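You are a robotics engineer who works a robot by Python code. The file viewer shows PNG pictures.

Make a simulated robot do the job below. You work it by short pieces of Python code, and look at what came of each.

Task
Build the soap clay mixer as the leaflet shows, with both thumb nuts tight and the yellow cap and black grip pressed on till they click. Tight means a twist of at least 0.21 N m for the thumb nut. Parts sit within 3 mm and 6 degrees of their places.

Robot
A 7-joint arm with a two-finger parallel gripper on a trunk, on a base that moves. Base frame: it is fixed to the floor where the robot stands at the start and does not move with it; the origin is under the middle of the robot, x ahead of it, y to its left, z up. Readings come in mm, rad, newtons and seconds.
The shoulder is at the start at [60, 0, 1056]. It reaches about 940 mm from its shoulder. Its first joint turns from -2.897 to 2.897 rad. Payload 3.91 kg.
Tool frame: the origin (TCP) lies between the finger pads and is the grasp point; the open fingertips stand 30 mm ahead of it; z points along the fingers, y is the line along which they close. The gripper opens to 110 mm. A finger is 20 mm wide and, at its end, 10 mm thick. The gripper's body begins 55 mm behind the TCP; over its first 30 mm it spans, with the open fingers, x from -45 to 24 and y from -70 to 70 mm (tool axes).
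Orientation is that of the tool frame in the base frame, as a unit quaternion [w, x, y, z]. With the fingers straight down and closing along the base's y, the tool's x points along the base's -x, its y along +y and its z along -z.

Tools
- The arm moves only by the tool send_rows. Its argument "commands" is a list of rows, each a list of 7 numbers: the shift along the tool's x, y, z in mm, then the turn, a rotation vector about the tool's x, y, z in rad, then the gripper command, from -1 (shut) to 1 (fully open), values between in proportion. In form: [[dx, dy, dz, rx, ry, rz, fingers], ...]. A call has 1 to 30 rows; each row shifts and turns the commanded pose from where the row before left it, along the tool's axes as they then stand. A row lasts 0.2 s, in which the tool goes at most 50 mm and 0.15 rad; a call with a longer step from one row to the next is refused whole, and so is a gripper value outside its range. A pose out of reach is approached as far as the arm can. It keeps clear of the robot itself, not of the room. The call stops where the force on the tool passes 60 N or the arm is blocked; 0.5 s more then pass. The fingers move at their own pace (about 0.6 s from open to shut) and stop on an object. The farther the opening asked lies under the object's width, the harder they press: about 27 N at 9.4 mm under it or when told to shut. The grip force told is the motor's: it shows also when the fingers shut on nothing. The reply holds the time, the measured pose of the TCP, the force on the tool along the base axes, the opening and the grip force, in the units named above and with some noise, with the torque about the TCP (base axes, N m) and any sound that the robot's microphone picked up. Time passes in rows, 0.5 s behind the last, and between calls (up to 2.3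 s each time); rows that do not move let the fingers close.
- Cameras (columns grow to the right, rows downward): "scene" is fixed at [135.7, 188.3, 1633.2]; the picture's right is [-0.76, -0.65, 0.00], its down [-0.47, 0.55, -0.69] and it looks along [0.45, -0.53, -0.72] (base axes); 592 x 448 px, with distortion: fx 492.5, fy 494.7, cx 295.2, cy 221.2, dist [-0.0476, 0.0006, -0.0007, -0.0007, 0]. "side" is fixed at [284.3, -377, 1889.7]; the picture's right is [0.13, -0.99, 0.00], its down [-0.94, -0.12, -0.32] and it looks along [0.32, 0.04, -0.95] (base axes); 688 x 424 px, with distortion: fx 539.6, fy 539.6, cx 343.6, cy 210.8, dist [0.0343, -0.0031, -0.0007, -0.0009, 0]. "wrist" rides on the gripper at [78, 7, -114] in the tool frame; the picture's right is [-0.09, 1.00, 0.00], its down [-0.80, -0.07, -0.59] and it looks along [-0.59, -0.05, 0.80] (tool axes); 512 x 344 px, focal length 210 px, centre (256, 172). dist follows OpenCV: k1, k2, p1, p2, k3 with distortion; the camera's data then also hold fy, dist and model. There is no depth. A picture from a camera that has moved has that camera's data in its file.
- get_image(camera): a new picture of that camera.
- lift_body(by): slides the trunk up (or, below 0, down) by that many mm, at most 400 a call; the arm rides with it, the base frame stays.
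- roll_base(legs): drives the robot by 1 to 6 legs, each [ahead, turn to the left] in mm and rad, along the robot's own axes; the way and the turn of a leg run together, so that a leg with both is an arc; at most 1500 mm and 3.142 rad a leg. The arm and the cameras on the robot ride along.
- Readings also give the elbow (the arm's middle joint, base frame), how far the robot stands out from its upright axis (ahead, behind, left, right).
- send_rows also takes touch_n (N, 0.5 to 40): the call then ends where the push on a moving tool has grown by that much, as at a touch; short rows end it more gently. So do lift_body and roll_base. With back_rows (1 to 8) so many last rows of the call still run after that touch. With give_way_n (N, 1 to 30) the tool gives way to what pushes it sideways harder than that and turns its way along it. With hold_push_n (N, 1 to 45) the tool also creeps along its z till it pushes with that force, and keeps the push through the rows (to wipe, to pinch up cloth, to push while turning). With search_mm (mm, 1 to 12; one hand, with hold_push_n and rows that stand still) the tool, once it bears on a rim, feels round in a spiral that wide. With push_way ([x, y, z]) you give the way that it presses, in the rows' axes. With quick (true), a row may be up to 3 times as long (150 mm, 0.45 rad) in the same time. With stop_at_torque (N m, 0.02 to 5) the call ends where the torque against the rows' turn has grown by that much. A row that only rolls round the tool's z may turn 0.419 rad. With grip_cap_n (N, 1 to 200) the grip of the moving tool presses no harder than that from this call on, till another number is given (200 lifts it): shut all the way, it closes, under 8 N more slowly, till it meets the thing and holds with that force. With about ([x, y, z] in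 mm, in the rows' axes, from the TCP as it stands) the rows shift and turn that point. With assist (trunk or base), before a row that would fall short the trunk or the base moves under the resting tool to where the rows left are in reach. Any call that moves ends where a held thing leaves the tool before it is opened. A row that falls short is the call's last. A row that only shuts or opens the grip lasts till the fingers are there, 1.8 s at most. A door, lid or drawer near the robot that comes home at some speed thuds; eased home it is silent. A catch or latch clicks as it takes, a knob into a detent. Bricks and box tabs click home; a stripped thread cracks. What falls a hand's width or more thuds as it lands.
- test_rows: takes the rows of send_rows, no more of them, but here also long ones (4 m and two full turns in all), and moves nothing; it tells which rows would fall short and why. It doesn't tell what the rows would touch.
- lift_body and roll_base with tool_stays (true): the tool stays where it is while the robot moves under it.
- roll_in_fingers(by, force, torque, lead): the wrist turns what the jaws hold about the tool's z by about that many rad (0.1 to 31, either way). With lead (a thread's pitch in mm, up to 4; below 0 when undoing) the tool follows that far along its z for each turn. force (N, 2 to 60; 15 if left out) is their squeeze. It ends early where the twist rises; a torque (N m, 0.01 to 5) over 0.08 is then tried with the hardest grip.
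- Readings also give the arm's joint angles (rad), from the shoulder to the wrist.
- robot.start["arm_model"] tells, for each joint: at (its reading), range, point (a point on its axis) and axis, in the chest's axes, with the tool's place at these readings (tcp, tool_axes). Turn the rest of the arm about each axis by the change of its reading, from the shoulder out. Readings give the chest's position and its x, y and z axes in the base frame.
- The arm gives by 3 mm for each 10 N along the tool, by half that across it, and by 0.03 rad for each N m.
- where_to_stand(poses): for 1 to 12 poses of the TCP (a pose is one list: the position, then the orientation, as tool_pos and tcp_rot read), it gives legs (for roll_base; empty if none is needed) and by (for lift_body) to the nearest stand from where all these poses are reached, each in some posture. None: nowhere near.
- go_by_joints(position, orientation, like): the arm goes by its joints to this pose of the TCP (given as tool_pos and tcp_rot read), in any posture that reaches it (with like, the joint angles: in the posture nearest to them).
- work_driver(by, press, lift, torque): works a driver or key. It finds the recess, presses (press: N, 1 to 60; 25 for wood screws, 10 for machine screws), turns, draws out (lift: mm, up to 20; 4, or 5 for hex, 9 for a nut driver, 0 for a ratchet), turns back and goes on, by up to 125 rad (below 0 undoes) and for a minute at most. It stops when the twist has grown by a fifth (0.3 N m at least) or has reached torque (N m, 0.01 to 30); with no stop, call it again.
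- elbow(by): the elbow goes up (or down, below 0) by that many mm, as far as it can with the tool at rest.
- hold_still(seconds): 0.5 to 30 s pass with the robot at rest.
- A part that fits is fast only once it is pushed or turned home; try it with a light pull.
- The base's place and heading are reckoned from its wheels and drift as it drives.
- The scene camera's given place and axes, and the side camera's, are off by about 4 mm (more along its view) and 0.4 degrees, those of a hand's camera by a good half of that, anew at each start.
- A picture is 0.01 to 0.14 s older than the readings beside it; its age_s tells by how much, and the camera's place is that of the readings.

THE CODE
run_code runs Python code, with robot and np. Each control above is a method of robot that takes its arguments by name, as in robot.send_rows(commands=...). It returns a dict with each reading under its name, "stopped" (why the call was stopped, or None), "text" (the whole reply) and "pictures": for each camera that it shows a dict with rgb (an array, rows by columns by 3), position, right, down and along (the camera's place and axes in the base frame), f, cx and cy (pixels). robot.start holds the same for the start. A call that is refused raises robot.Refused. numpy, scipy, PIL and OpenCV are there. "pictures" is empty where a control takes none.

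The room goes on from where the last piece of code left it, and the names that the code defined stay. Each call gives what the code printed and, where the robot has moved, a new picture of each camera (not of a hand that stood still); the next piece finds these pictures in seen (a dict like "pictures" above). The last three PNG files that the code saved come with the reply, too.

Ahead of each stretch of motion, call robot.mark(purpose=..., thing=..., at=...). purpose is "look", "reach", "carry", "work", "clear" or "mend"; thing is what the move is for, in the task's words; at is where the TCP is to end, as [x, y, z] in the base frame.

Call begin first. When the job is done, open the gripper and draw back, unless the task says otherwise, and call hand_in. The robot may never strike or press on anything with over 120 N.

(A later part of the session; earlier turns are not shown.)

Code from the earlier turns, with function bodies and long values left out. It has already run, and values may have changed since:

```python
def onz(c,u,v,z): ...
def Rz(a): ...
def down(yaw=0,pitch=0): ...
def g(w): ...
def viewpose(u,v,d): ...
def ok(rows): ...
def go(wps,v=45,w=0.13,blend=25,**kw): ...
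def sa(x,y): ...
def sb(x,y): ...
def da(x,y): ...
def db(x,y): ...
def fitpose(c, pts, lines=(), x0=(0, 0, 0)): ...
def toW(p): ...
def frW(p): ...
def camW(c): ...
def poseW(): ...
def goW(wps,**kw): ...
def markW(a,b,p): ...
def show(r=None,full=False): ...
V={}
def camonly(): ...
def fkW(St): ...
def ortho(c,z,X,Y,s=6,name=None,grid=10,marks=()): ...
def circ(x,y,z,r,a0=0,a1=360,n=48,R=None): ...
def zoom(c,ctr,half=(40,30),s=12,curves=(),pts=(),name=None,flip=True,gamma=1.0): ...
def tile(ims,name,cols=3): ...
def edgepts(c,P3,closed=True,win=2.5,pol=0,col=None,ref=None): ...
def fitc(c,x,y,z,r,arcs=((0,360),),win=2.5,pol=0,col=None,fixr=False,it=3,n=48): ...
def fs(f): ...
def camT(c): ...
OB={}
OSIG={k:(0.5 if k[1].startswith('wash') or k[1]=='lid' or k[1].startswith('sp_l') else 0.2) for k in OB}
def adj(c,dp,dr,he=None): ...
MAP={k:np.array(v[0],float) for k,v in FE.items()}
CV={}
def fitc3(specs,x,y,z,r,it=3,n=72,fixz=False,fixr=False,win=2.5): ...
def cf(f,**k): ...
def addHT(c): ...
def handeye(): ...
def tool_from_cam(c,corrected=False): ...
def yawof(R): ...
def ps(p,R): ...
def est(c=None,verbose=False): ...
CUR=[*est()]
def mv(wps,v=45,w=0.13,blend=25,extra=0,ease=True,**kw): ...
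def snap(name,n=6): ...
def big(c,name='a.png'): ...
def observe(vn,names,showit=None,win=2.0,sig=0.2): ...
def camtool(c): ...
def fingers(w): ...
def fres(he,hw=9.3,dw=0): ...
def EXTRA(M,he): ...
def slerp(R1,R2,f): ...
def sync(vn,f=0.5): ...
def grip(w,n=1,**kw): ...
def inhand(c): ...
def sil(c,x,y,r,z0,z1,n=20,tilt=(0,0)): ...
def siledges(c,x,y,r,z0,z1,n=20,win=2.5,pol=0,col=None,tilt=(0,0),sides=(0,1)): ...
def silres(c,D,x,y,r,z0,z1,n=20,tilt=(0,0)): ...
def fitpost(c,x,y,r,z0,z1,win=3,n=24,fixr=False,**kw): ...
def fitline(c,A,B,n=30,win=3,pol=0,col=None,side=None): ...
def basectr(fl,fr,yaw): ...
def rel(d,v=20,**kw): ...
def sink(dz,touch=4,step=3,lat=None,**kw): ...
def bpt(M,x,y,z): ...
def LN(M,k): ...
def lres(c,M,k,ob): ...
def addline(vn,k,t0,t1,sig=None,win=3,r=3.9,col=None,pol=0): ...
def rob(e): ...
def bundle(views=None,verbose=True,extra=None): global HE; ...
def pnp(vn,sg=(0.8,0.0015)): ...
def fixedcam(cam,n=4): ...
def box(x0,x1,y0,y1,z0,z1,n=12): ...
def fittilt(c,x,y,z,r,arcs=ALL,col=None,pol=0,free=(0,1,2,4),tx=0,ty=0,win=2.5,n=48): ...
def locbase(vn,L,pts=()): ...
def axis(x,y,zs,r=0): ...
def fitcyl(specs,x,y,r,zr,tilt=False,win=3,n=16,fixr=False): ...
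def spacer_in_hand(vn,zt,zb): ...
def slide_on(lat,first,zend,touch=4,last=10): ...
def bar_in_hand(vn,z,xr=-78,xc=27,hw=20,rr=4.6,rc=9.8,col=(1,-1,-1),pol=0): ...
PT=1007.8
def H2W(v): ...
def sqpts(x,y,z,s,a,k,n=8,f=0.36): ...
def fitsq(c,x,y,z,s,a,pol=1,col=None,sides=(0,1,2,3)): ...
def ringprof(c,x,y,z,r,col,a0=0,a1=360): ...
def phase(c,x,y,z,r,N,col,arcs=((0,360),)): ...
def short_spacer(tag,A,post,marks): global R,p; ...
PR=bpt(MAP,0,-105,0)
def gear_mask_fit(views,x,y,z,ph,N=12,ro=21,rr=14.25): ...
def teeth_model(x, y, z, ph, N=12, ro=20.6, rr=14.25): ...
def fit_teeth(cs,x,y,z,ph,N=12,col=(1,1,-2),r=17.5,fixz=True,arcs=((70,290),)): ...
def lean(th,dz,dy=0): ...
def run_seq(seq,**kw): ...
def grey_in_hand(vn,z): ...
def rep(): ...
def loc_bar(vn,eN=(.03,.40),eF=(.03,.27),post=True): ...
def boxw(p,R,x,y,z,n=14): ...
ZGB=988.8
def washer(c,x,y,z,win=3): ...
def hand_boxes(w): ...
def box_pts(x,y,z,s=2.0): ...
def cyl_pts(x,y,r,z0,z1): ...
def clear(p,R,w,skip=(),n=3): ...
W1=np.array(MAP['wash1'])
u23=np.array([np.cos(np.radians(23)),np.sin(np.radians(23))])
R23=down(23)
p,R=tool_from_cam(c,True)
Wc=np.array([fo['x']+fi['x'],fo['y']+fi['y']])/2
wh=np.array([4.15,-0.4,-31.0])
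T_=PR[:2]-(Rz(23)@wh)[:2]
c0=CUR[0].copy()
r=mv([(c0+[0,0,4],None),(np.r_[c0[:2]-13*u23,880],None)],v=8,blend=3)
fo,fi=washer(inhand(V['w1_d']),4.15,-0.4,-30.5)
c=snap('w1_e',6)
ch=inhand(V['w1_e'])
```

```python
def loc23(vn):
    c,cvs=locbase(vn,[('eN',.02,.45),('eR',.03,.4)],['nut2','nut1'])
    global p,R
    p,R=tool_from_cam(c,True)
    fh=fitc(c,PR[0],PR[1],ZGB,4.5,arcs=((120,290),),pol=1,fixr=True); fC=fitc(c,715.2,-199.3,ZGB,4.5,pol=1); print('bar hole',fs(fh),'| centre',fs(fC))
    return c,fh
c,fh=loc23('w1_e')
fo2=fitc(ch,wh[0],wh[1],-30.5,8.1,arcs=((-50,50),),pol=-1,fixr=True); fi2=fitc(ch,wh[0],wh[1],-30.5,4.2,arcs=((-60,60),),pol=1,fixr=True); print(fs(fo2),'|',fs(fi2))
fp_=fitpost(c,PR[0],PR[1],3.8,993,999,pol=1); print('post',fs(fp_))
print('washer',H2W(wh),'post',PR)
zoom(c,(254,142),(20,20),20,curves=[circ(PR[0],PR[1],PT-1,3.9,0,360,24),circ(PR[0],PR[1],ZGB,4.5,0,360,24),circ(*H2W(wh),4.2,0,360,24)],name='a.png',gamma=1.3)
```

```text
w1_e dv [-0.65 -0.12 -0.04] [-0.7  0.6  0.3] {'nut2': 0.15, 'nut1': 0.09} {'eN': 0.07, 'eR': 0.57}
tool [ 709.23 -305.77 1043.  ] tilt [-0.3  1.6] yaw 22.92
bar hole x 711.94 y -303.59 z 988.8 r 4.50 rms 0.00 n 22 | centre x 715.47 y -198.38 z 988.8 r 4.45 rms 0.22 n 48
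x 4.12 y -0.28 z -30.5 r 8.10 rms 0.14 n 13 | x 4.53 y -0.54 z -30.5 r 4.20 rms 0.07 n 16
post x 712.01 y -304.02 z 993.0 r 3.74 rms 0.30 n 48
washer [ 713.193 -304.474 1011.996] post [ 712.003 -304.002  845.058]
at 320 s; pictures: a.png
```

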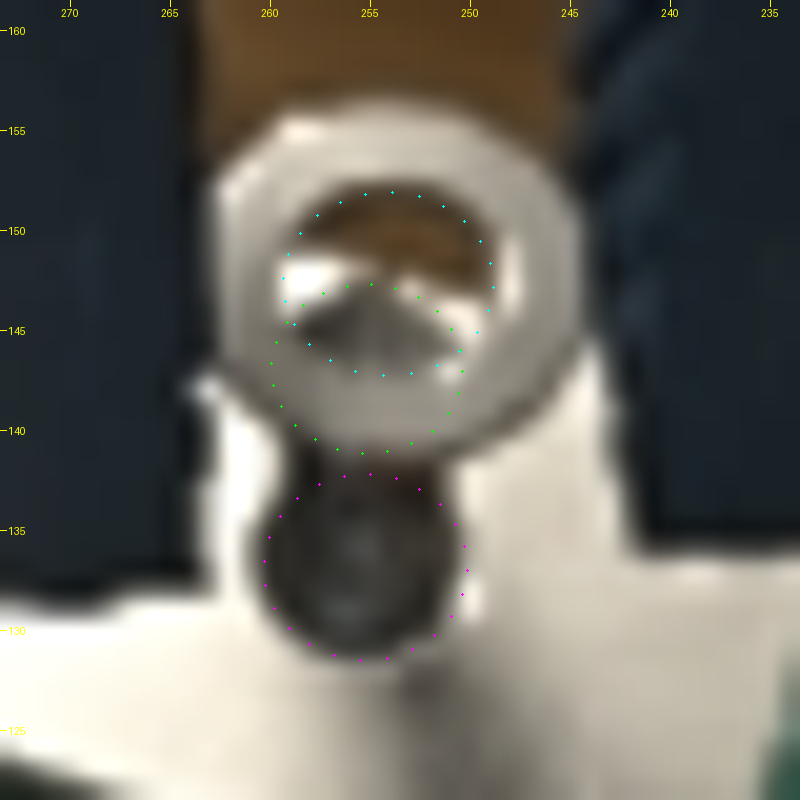

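```python
CUR[0]=p.copy(); tgt=np.array([712.0,-303.95]); d=tgt-H2W(wh)[:2]; print(d)
r=sink(10,touch=3,step=1.7,lat=d)
c=snap('w1_f',6); c,fh=loc23('w1_f'); print('washer',H2W(wh))
zoom(c,(254,145),(20,20),20,curves=[circ(PR[0],PR[1],PT,2.8,0,360,24),circ(PR[0],PR[1],ZGB,4.5,0,360,24)],name='a.png',gamma=1.1)
```

```text
[-1.193  0.524]
t 321.3 W [708.4, -304.6, 1038.2] z [-0.002, -0.0] yaw 23.07 F [0.9, 0.2, -0.9] M [0.03, 0.02, 0.03] w 14.1 10.4 | stop: stopped in row 6: the force on the tool changed by as much as was asked; the commanded pose now lies on the row's line, as far along as the tool got | q [-0.215, 0.442, -0.389, 1.344, 0.166, 1.389, -0.59] elb [365.0, -243.0, 1269.0]
   >> joints allow a turn about the tool's z of: [4.189, -2.618] / stopped in row 6: the force on the tool changed by as much as was asked; the commanded pose now lies on the row's line, as far along as the tool got
   cmd [ 708.03 -305.25 1033.  ] tilt [0. 0.] yaw 23.00 | est [ 708.03 -304.36 1038.25] tilt [-2.2  0. ] yaw 23.03
w1_f dv [-0.22 -0.29  0.16] [-0.8  0.1 -0.4] {'nut2': 0.19, 'nut1': 0.05} {'eN': 0.1, 'eR': 0.55}
tool [ 707.77 -305.17 1038.15] tilt [-3.  -0.8] yaw 22.97
bar hole x 712.37 y -303.26 z 988.8 r 4.50 rms 0.12 n 22 | centre x 715.67 y -198.12 z 988.8 r 4.57 rms 0.22 n 46
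washer [ 711.657 -303.941 1007.138]
at 321 s; pictures: scene, wrist, side, a.png
```

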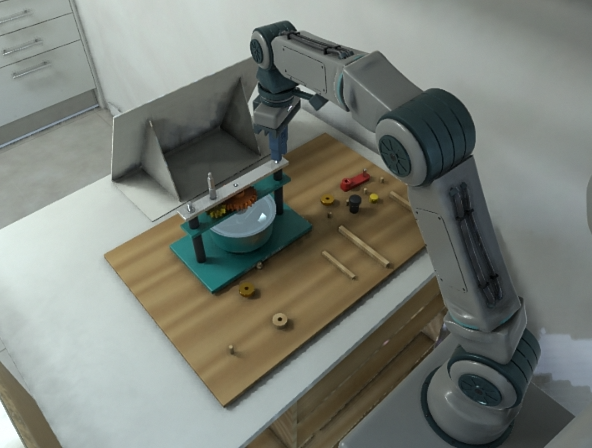

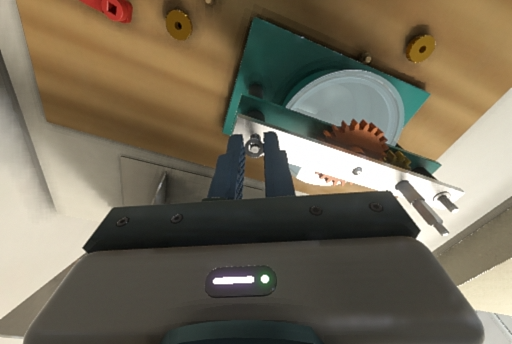

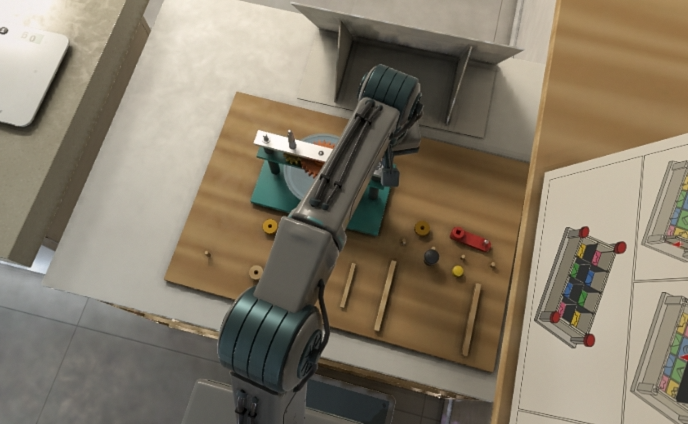

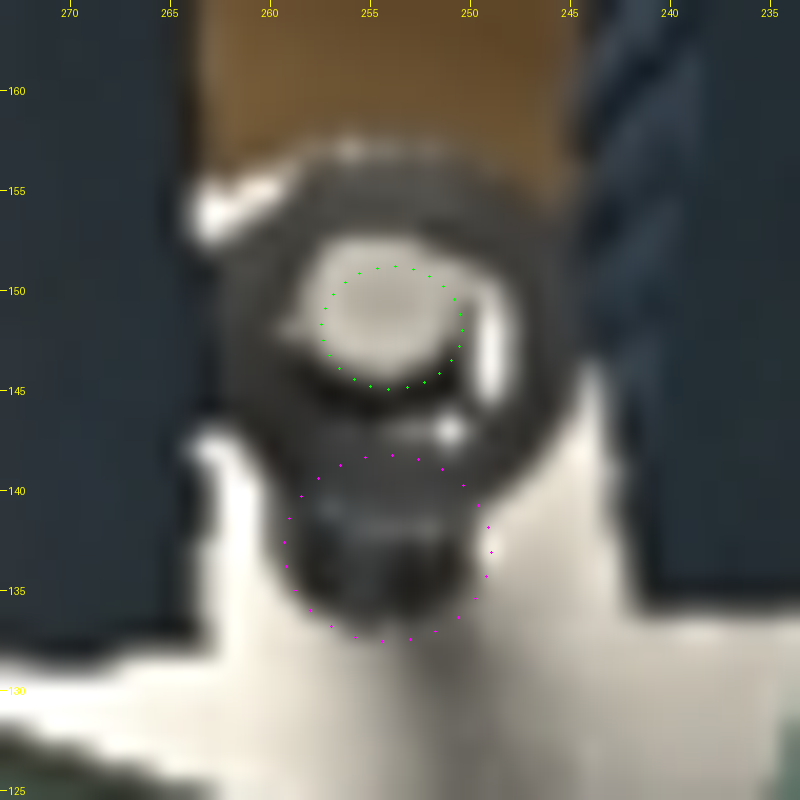

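```python
ch=inhand(V['w1_f']); q=onz(ch,254.5,149.4,PT-p[2]); print('post top in hand',q)
CUR[0]=p.copy(); d=(Rz(23)@np.array([0.9,0.45,0]))[:2]
r=sink(5,touch=3,step=1.25,lat=[d[0],d[1],0.3])
c=snap('w1_g',6); c,fh=loc23('w1_g'); print('washer',H2W(wh))
zoom(c,(254,147),(20,20),20,name='a.png',gamma=1.0)
```

```text
post top in hand [  5.655  -0.22  -30.351]
t 322.8 W [708.0, -305.4, 1037.8] z [0.0, 0.0] yaw 23.07 F [0.2, -0.1, 0.1] M [-0.02, -0.03, -0.03] w 14.1 10.8 | stop: stopped in row 5: the force on the tool changed by as much as was asked; the commanded pose now lies on the row's line, as far along as the tool got | q [-0.215, 0.442, -0.387, 1.346, 0.166, 1.386, -0.59] elb [360.0, -244.0, 1273.0]
   >> joints allow a turn about the tool's z of: [4.189, -2.618] / stopped in row 5: the force on the tool changed by as much as was asked; the commanded pose now lies on the row's line, as far along as the tool got
   cmd [ 708.42 -304.4  1033.45] tilt [-2.2  0. ] yaw 23.03 | est [ 708.27 -304.34 1037.63] tilt [-0.5  0.4] yaw 23.06
w1_g dv [-0.99  0.06  0.14] [-0.3  1.  -0.5] {'nut2': 0.17, 'nut1': 0.04} {'eN': 0.09, 'eR': 0.5}
tool [ 707.84 -304.66 1037.44] tilt [-1.8  0. ] yaw 22.96
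bar hole x 712.17 y -303.38 z 988.8 r 4.50 rms 0.17 n 22 | centre x 715.62 y -198.26 z 988.8 r 4.59 rms 0.16 n 48
washer [ 711.76  -303.404 1006.43 ]
at 323 s; pictures: scene, wrist, side, a.png
```

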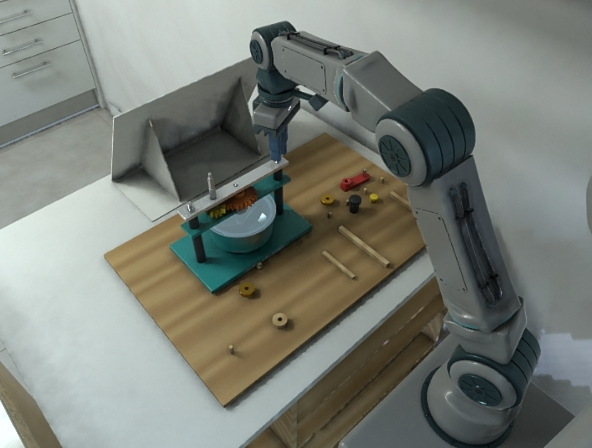

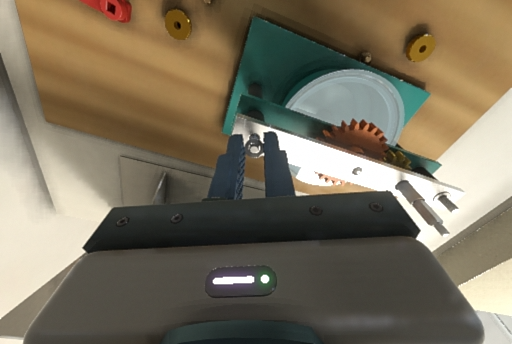

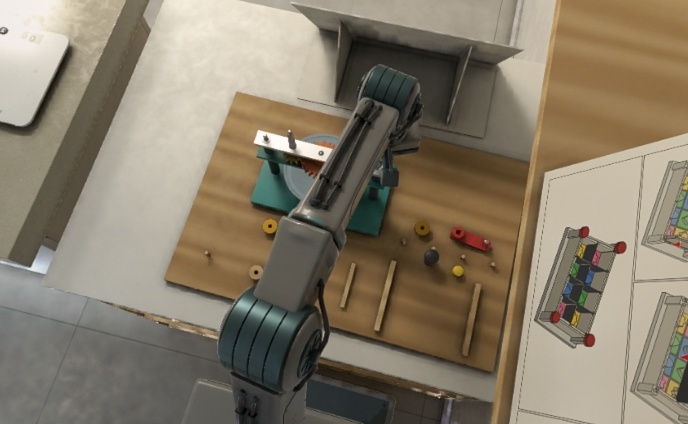

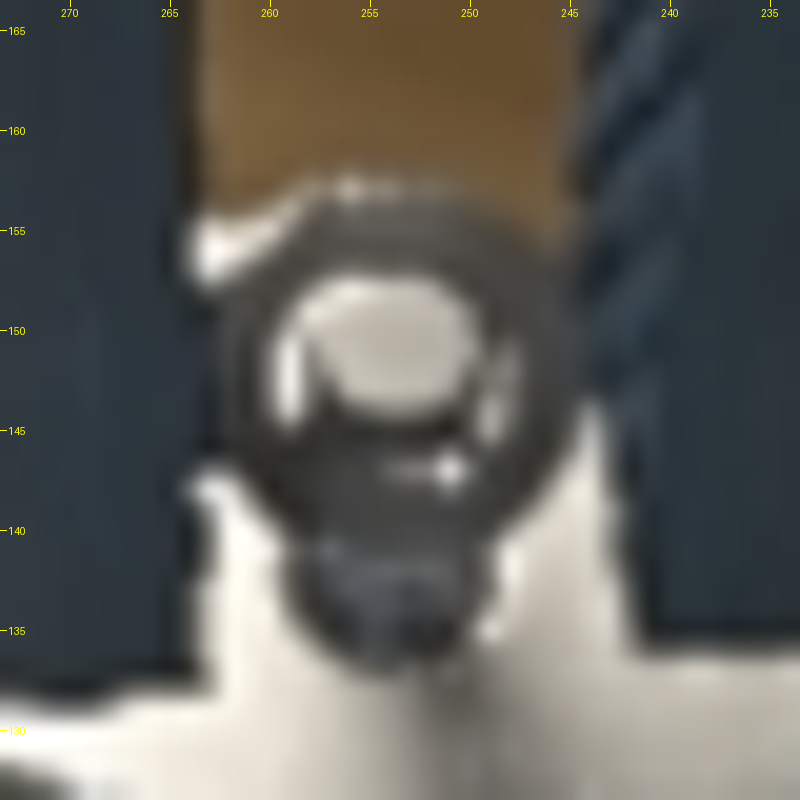

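```python
r=grip(18.5,2)
c=snap('w1_h',5); zoom(c,(254,142),(26,24),16,name='a.png',gamma=1.0)
sc_=fixedcam('scene'); zoom(sc_,(276,160),(22,18),20,flip=False,name='b.png')
```

```text
t 323.6 W [708.1, -305.3, 1037.6] z [0.0, 0.0] yaw 23.07 F [0.2, -0.2, 1.0] M [0.01, 0.02, -0.02] w 18.4 0.1 | stop: None | q [-0.215, 0.442, -0.387, 1.346, 0.166, 1.386, -0.59] elb [360.0, -244.0, 1273.0]
   >> mean force: [-0.38, -0.06, -0.02] / joints allow a turn about the tool's z of: [4.189, -2.618]
at 324 s; pictures: scene, wrist, side, a.png, b.png
```

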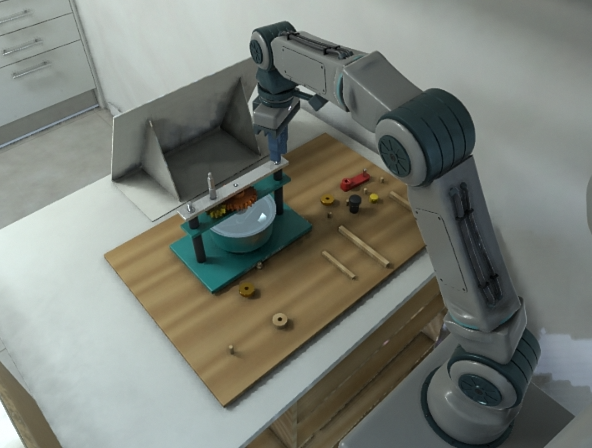

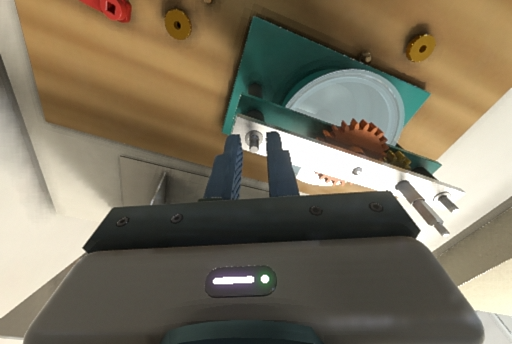

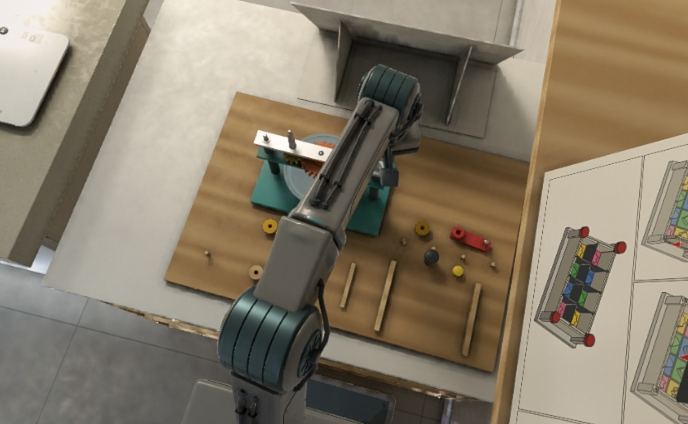

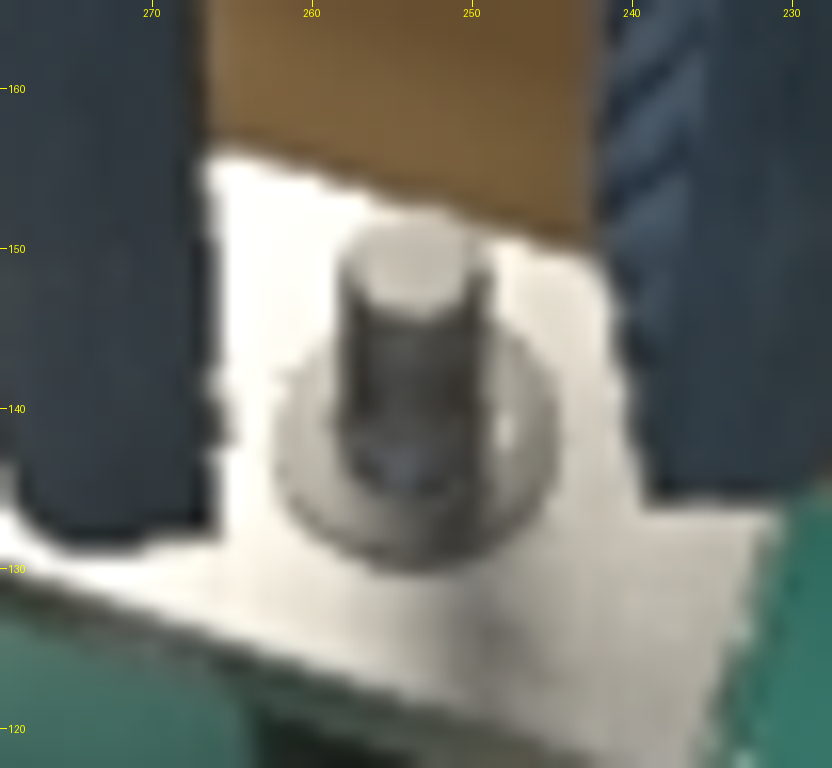

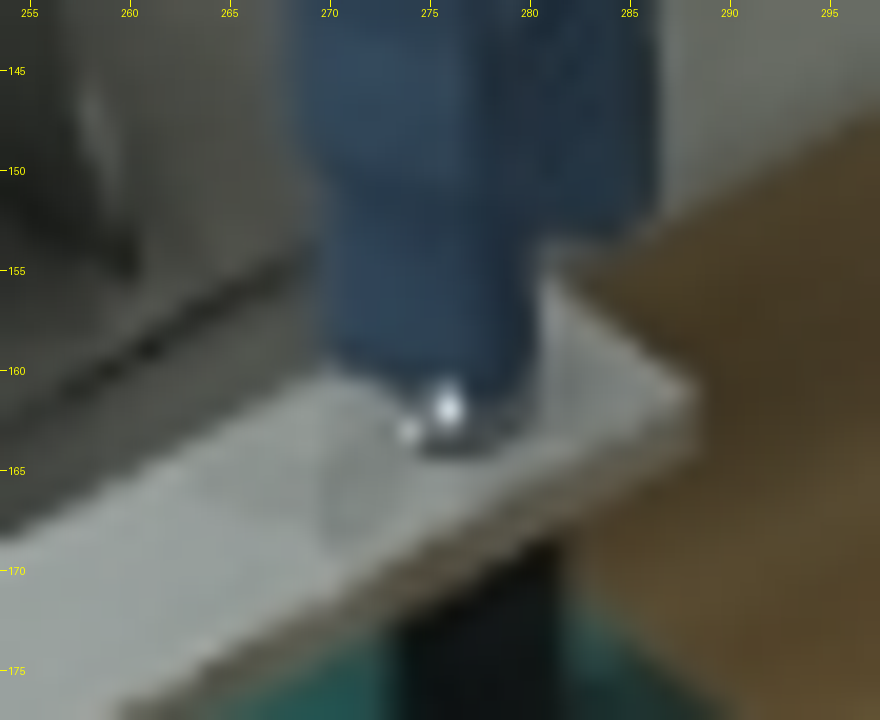

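```python
N2=np.array(MAP['nut2']); N1=np.array(MAP['nut1'])
ims=[]
for vn,N in (('w1_b0',N2),('s3_a',N2),('gr_b',N2),('pi_g',N2),('s3_b',N1),('w1_e',N1)):
    ims.append(zoom(CV[vn],N-[0,0,7],(27,24),9,curves=[circ(N[0],N[1],844.8,15,0,360,40),circ(N[0],N[1],830.6,15,0,360,40)],gamma=0.75))
tile(ims,'a.png',3)
for yw in (0,23,45,90): print(yw,clear(np.r_[N2[:2],864.7],down(yw),42,skip=('nut2',)),clear(np.r_[N2[:2],920],down(yw),42,skip=('nut2',),n=1))
```

```text
0 [(21.0, 'peg', 'fL'), (21.8, 'peg', 'fLu'), (22.5, 'peg2', 'fR')] [(33.4, 'grey', 'body')]
23 [(8.9, 'peg', 'fLu'), (10.7, 'peg', 'fL'), (32.0, 'peg2', 'fR')] [(40.8, 'grey', 'body')]
45 [(7.1, 'peg', 'fLu'), (11.1, 'peg', 'fL'), (35.4, 'peg2', 'fL')] [(42.5, 'peg', 'fL')]
90 [(13.2, 'knob', 'fLu'), (15.4, 'peg2', 'fL'), (15.9, 'peg2', 'fLu')] [(28.1, 'knob', 'fL')]
at 324 s; pictures: a.png
```

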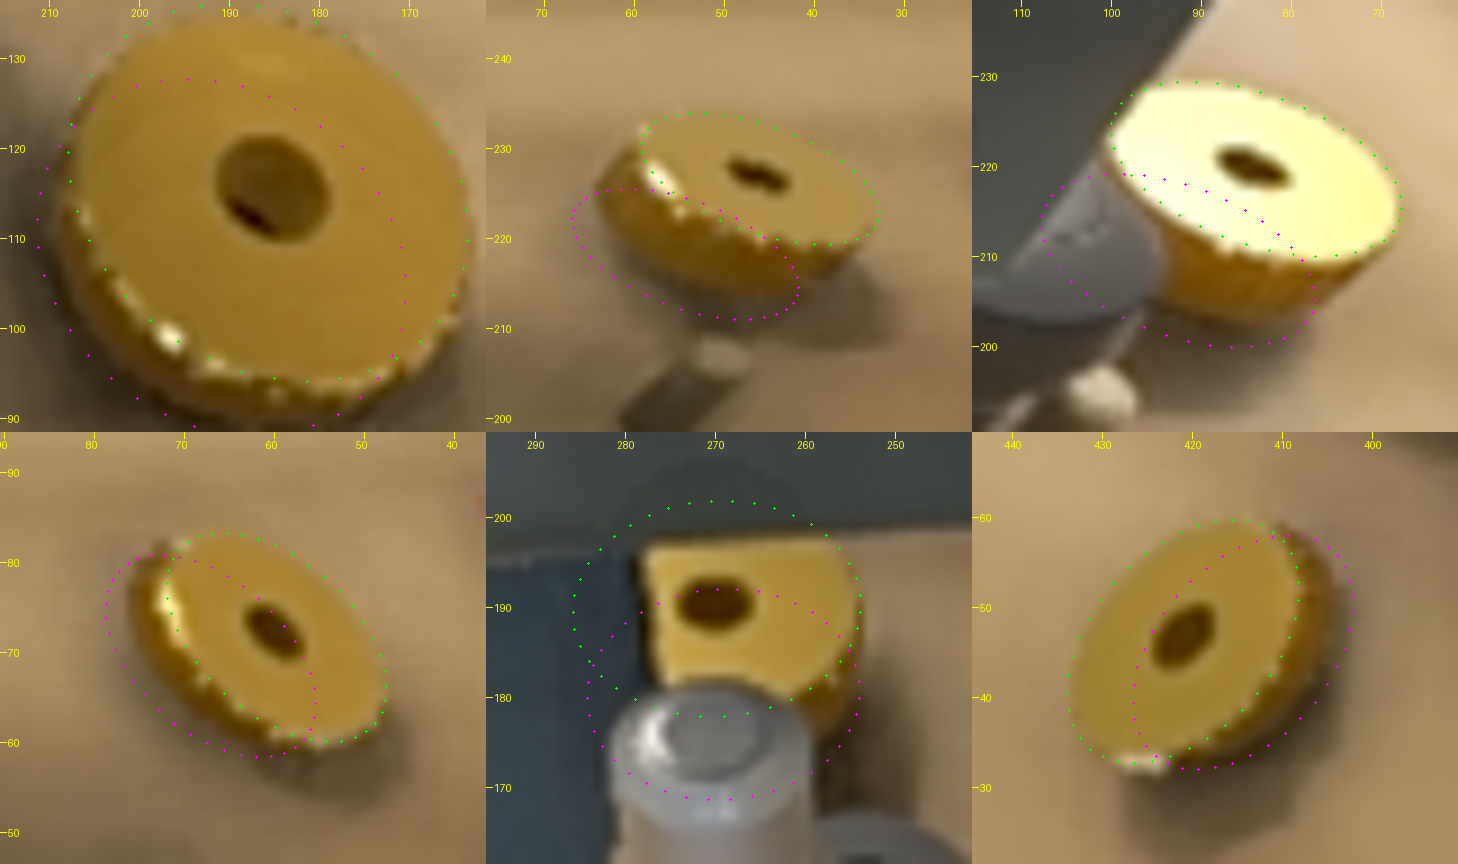

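```python
markW('reach','thumb nut',[N2[0],N2[1],865.5])
c0=CUR[0].copy(); R15=down(15)
mv([([c0[0],c0[1],1048],R23,g(22)),([685,-385,1045],down(19),g(36)),([N2[0],N2[1],975],R15,g(40)),([N2[0],N2[1],893],R15,g(40))],v=42,blend=14,extra=2,grip_cap_n=200)
c=snap('n2_a',6); big(c,'a.png')
observe('n2_a',['nut2'],win=3); addline('n2_a','eR',.02,.2); c=pnp('n2_a'); p,R=tool_from_cam(c,True); print(ps(p,R))
f1=fitc(c,*N2,3.7,pol=1); f2=fitc(c,*N2,14.8,col=(-1,-1,1),arcs=((-90,90),)); print(fs(f1),'|',fs(f2))
```

```text
t 325.6 W [667.0, -417.4, 891.9] z [-0.006, 0.001] yaw 15.14 F [0.6, 0.5, 0.3] M [-0.01, 0.02, 0.0] w 39.1 0.0 | stop: None | q [-0.026, 0.508, -0.4, 1.681, 0.223, 1.004, -0.73] elb [383.0, -283.0, 1258.0]
   >> mean force: [0.43, -0.03, -0.79] / joints allow a turn about the tool's z of: [4.363, -3.316]
   cmd [ 668.53 -416.17  893.  ] tilt [0. 0.] yaw 15.00 | est [ 667.01 -417.19  892.78] tilt [-6.4 -0.4] yaw 15.09
n2_a dv [-0.66  0.22  1.24] [ 0.7  0.2 -0.2] {'nut2': 0.17} {'eR': 0.53}
[ 666.49 -417.57  893.85] tilt [-6.7 -1.1] yaw 15.10
x 668.59 y -416.03 z 844.9 r 4.16 rms 0.13 n 48 | x 668.72 y -415.70 z 844.9 r 14.43 rms 0.15 n 24
at 326 s; pictures: scene, wrist, side, a.png
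```

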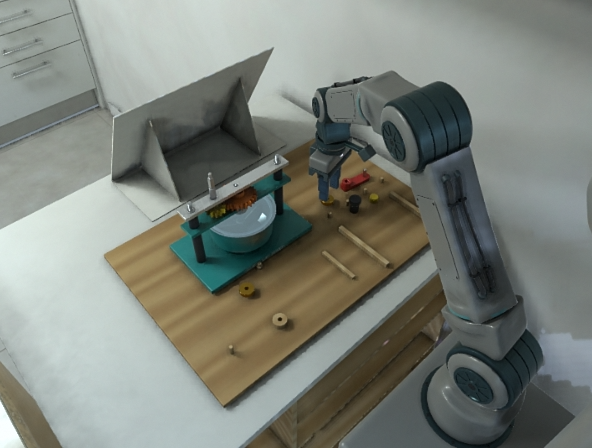

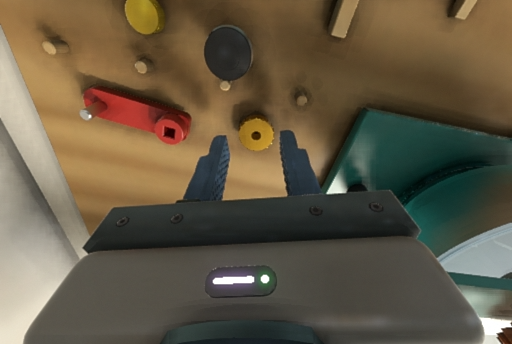

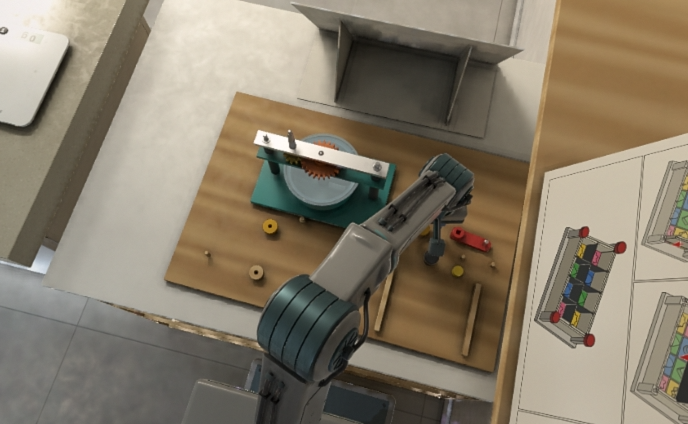

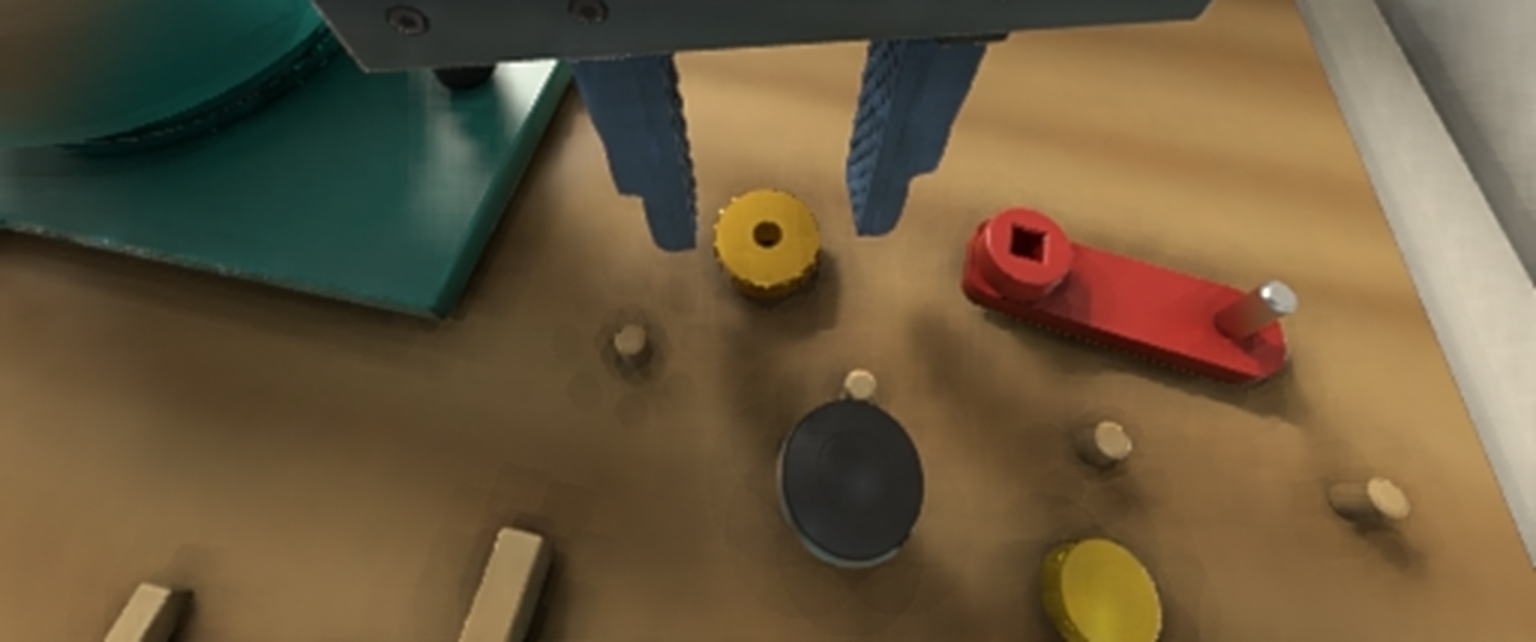

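```python
def nut_in_hand(vn,z,x=0,y=0):
    ch=inhand(V[vn]); f1=fitc(ch,x,y,z,3.9,pol=1,win=3); f2=fitc(ch,f1['x'],f1['y'],z,14.6,col=(-1,-1,1),arcs=((-50,50),),fixr=True)
    print(vn,'hole',fs(f1),'| rim',fs(f2)); return f1
sync('n2_a',0.5)
mv([([f1['x'],f1['y'],880],R15,g(39)),([f1['x'],f1['y'],865.8],R15,g(38))],v=13,blend=4,extra=2)
c=snap('n2_b',4); observe('n2_b',['nut2'],win=3); addline('n2_b','eR',.02,.2); c=pnp('n2_b'); p,R=tool_from_cam(c,True); print(ps(p,R))
zn=844.8-p[2]; fh=nut_in_hand('n2_b',zn)
assert abs(fh['x'])<1.3 and abs(fh['y'])<2
grip(0); grip(0,1)
c=snap('n2_c',5); fh=nut_in_hand('n2_c',zn)
tile([zoom(inhand(V[v]),(253,148),(34,26),11,gamma=0.8) for v in('n2_b','n2_c')],'a.png',2)
```

```text
sync [ 666.49 -417.57  893.85] tilt [-6.7 -1.1] yaw 15.10
t 326.8 W [669.5, -415.4, 865.8] z [-0.004, 0.002] yaw 14.89 F [-0.2, 0.3, 0.4] M [-0.01, -0.05, 0.03] w 37.6 0.1 | stop: None | q [-0.038, 0.548, -0.41, 1.709, 0.258, 0.941, -0.749] elb [400.0, -281.0, 1247.0]
   >> mean force: [0.08, -0.11, -0.39] / joints allow a turn about the tool's z of: [4.363, -3.316]
   cmd [ 668.59 -416.03  865.8 ] tilt [0. 0.] yaw 15.00 | est [ 668.99 -414.55  865.8 ] tilt [-2.9 -0.5] yaw 14.90
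n2_b dv [-0.37 -0.35  1.83] [ 0.6 -0.1 -0.4] {'nut2': 0.2} {'eR': 0.52}
[ 668.35 -414.92  867.35] tilt [-1.3 -1.8] yaw 14.93
n2_b hole x 0.00 y -1.09 z -22.5 r 4.28 rms 0.13 n 48 | rim x 0.31 y -0.93 z -22.5 r 14.60 rms 0.08 n 13
t 327.4 W [669.5, -415.5, 865.8] z [-0.004, 0.002] yaw 14.89 F [0.5, 0.4, 0.1] M [-0.02, 0.02, -0.04] w 28.8 27.4 | stop: None | q [-0.038, 0.548, -0.41, 1.709, 0.258, 0.941, -0.749] elb [400.0, -281.0, 1247.0]
   >> mean force: [0.05, 0.12, 0.11] / joints allow a turn about the tool's z of: [4.363, -3.316]
t 327.7 W [669.5, -415.5, 865.8] z [-0.004, 0.002] yaw 14.89 F [-1.6, 0.1, 0.7] M [0.02, -0.01, 0.0] w 28.8 27.2 | stop: None | q [-0.038, 0.548, -0.41, 1.709, 0.258, 0.939, -0.749] elb [400.0, -281.0, 1247.0]
   >> mean force: [-0.04, -0.09, -0.05] / joints allow a turn about the tool's z of: [4.363, -3.316]
n2_c hole x 0.10 y -0.68 z -22.5 r 4.27 rms 0.11 n 48 | rim x 0.26 y -0.34 z -22.5 r 14.60 rms 0.15 n 13
at 328 s; pictures: scene, wrist, side, a.png
```

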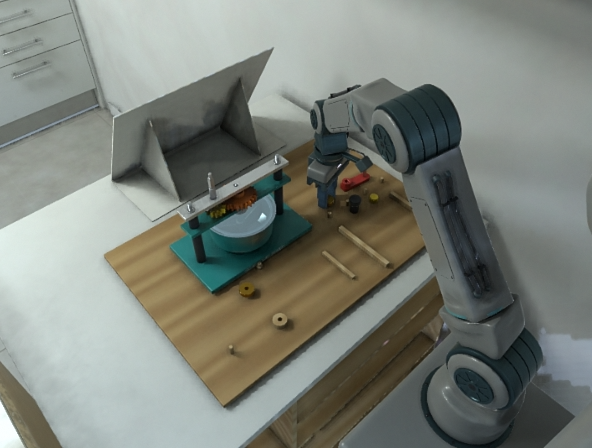

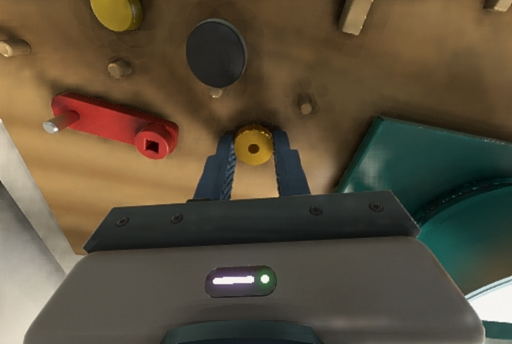

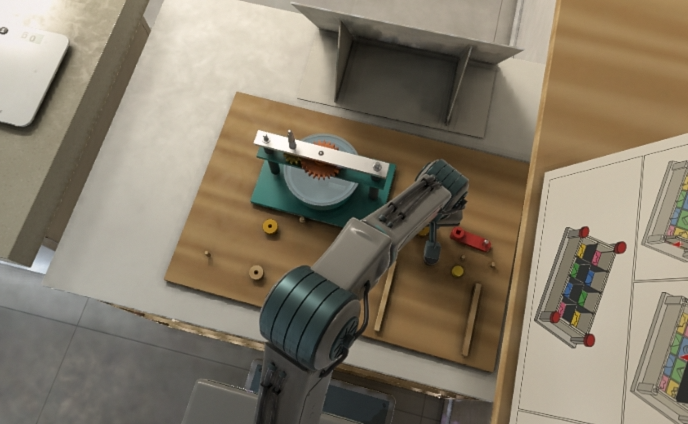

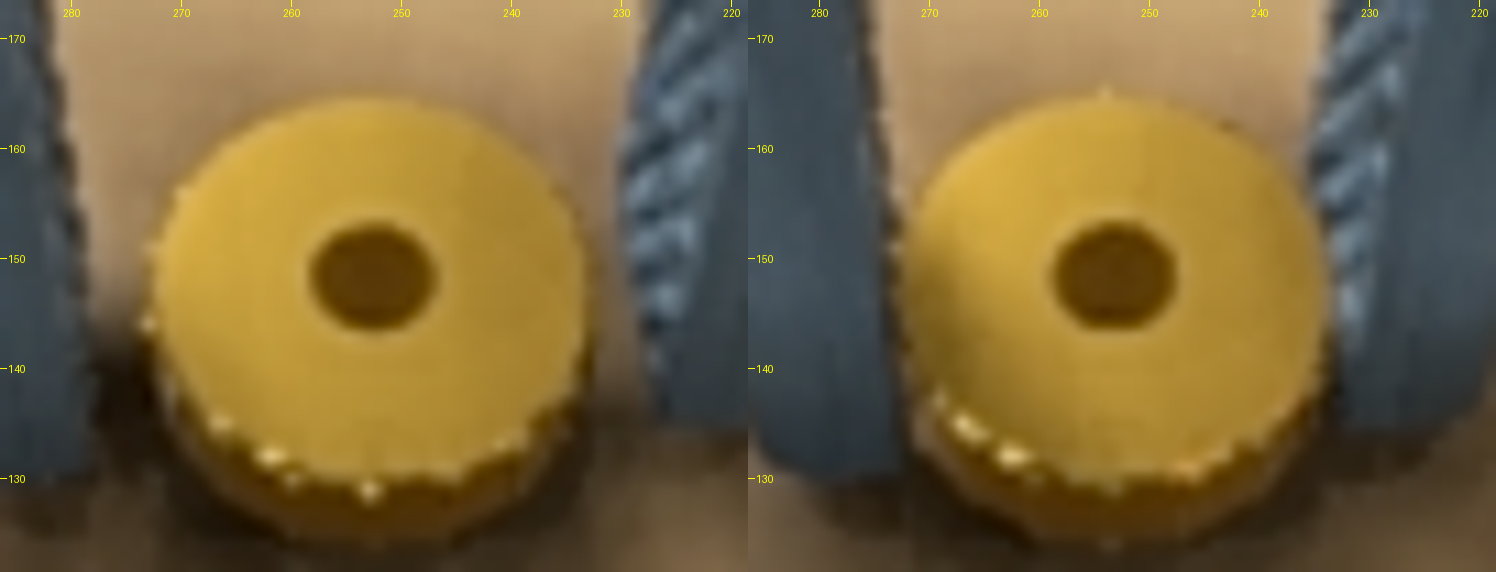

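```python
zp=866.3; zn=844.8-zp; znb=830.6-zp; fh=nut_in_hand('n2_c',zn); nh=np.array([fh['x']+0.1,-0.45,znb])
T_=PR[:2]-(Rz(15)@nh)[:2]
markW('carry','thumb nut',[T_[0],T_[1],1042])
c0=CUR[0].copy()
mv([([c0[0],c0[1],920],R15),([672,-392,1030],R15),([695,-338,1058],R15),([T_[0],T_[1],1057],R15),([T_[0],T_[1],1047.5],R15)],v=40,blend=12,extra=2)
c=snap('n2_d',6); big(c,'a.png'); fh=nut_in_hand('n2_d',zn)
c,fhh=loc23('n2_d'); print('nut',H2W(nh),'post',PR)
zoom(c,(254,135),(28,30),13,curves=[circ(PR[0],PR[1],ZGB+1.6,8,0,360,30),circ(PR[0],PR[1],PT,3,0,360,20)],name='b.png',gamma=1.0)
```

```text
n2_c hole x -0.50 y -0.60 z -21.5 r 4.24 rms 0.11 n 48 | rim x -0.47 y -0.23 z -21.5 r 14.60 rms 0.14 n 13
t 330.0 W [713.7, -301.2, 1045.8] z [-0.004, 0.002] yaw 14.89 F [0.3, 0.3, -0.6] M [0.02, -0.06, 0.01] w 28.8 27.0 | stop: None | q [-0.204, 0.454, -0.375, 1.299, 0.164, 1.422, -0.436] elb [364.0, -247.0, 1267.0]
   >> mean force: [-0.09, -0.09, -0.31] / joints allow a turn about the tool's z of: [4.014, -2.793]
   cmd [ 712.27 -303.46 1047.5 ] tilt [0. 0.] yaw 15.00 | est [ 713.39 -301.91 1046.75] tilt [-3.   1.3] yaw 14.79
n2_d hole x -0.43 y -0.64 z -21.5 r 4.18 rms 0.14 n 48 | rim x -0.29 y -0.30 z -21.5 r 14.60 rms 0.15 n 13
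none nut2
none nut2
n2_d dv [-0.56  0.51 -0.75] [0.1 0.6 0.9] {'nut1': 0.13} {'eN': 0.17, 'eR': 0.5}
tool [ 713.15 -302.5  1046.75] tilt [-1.9  1.2] yaw 14.78
bar hole x 713.30 y -303.69 z 988.8 r 4.50 rms 0.68 n 18 | centre x 715.45 y -198.36 z 988.8 r 4.46 rms 0.13 n 48
nut [ 712.809 -302.995 1011.055] post [ 712.003 -304.002  845.058]
at 330 s; pictures: scene, wrist, side, a.png, b.png
```

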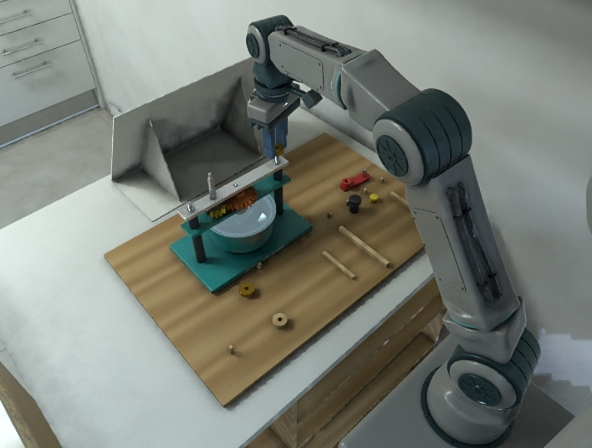

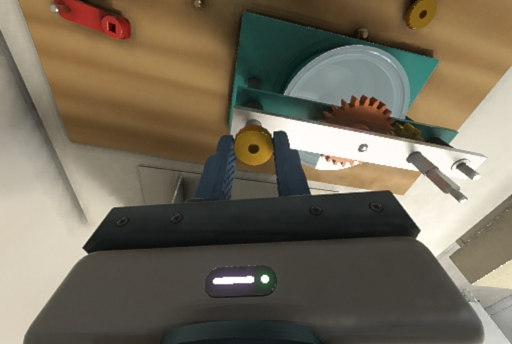

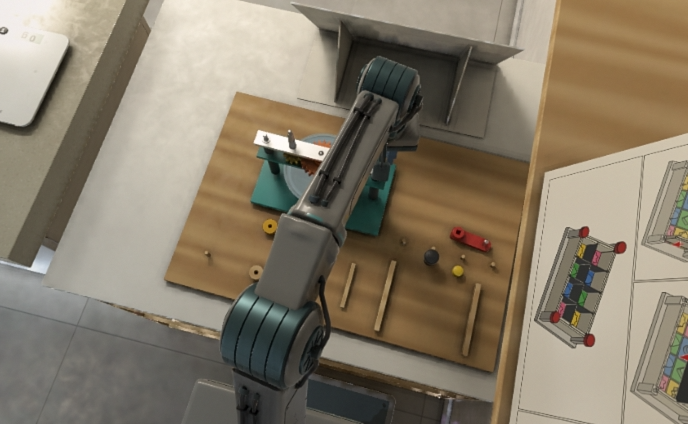

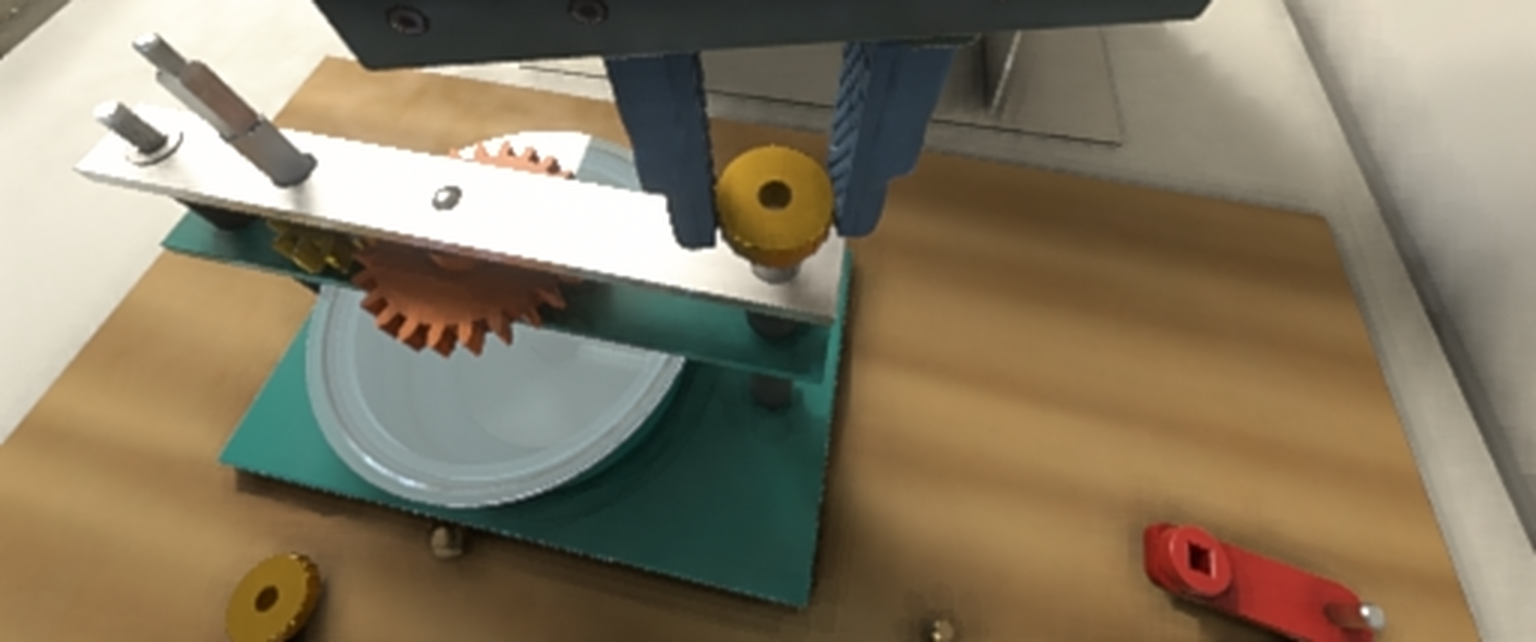

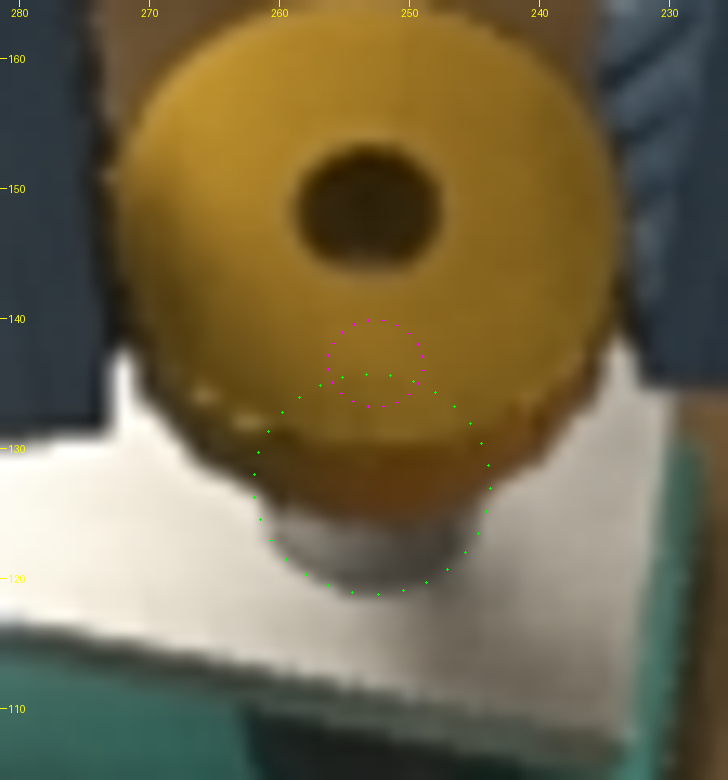

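```python
CUR[0]=p.copy(); PRt=np.array([712.2,-303.8]); d=PRt-H2W(nh)[:2]
r=sink(14,touch=3,step=1.75,lat=d)
def locR(vn):
    global p,R
    c,cvs=locbase(vn,[('eN',.02,.45),('eR',.03,.4)],['nut1']); p,R=tool_from_cam(c,True)
    fw=fitc(c,PR[0],PR[1],ZGB+0.8,8,arcs=((150,240),),pol=1,fixr=True); fC=fitc(c,715.2,-199.3,ZGB,4.5,pol=1); print('washer',fs(fw) if fw else None,'| centre',fs(fC)); return c
c=snap('n2_e',6); fh=nut_in_hand('n2_e',zn); c=locR('n2_e'); print('nut',H2W(nh),'post',PRt)
zoom(c,(254,140),(28,28),13,name='b.png',gamma=1.0)
```

```text
t 332.2 W [713.2, -302.0, 1033.3] z [-0.004, 0.002] yaw 14.89 F [0.1, -0.5, 0.5] M [-0.01, 0.0, -0.01] w 28.8 27.2 | stop: None | q [-0.232, 0.461, -0.412, 1.337, 0.182, 1.382, -0.454] elb [368.0, -241.0, 1267.0]
   >> joints allow a turn about the tool's z of: [4.014, -2.793]
   cmd [ 712.54 -303.31 1032.75] tilt [0. 0.] yaw 15.00 | est [ 713.59 -302.54 1033.26] tilt [-2.3  0.2] yaw 14.90
n2_e hole x -0.71 y -0.61 z -21.5 r 4.30 rms 0.16 n 38 | rim x -0.31 y -0.37 z -21.5 r 14.60 rms 0.13 n 13
n2_e dv [-0.39  0.2  -0.71] [-0.2  0.3  0. ] {'nut1': 0.08} {'eN': 0.29, 'eR': 0.29}
tool [ 712.96 -302.51 1032.7 ] tilt [-1.6 -0.8] yaw 14.87
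washer x 711.32 y -304.09 z 989.6 r 8.00 rms 0.24 n 9 | centre x 715.40 y -198.07 z 988.8 r 4.64 rms 0.18 n 48
nut [ 712.635 -303.072  996.997] post [ 712.2 -303.8]
at 332 s; pictures: scene, wrist, side, b.png
```

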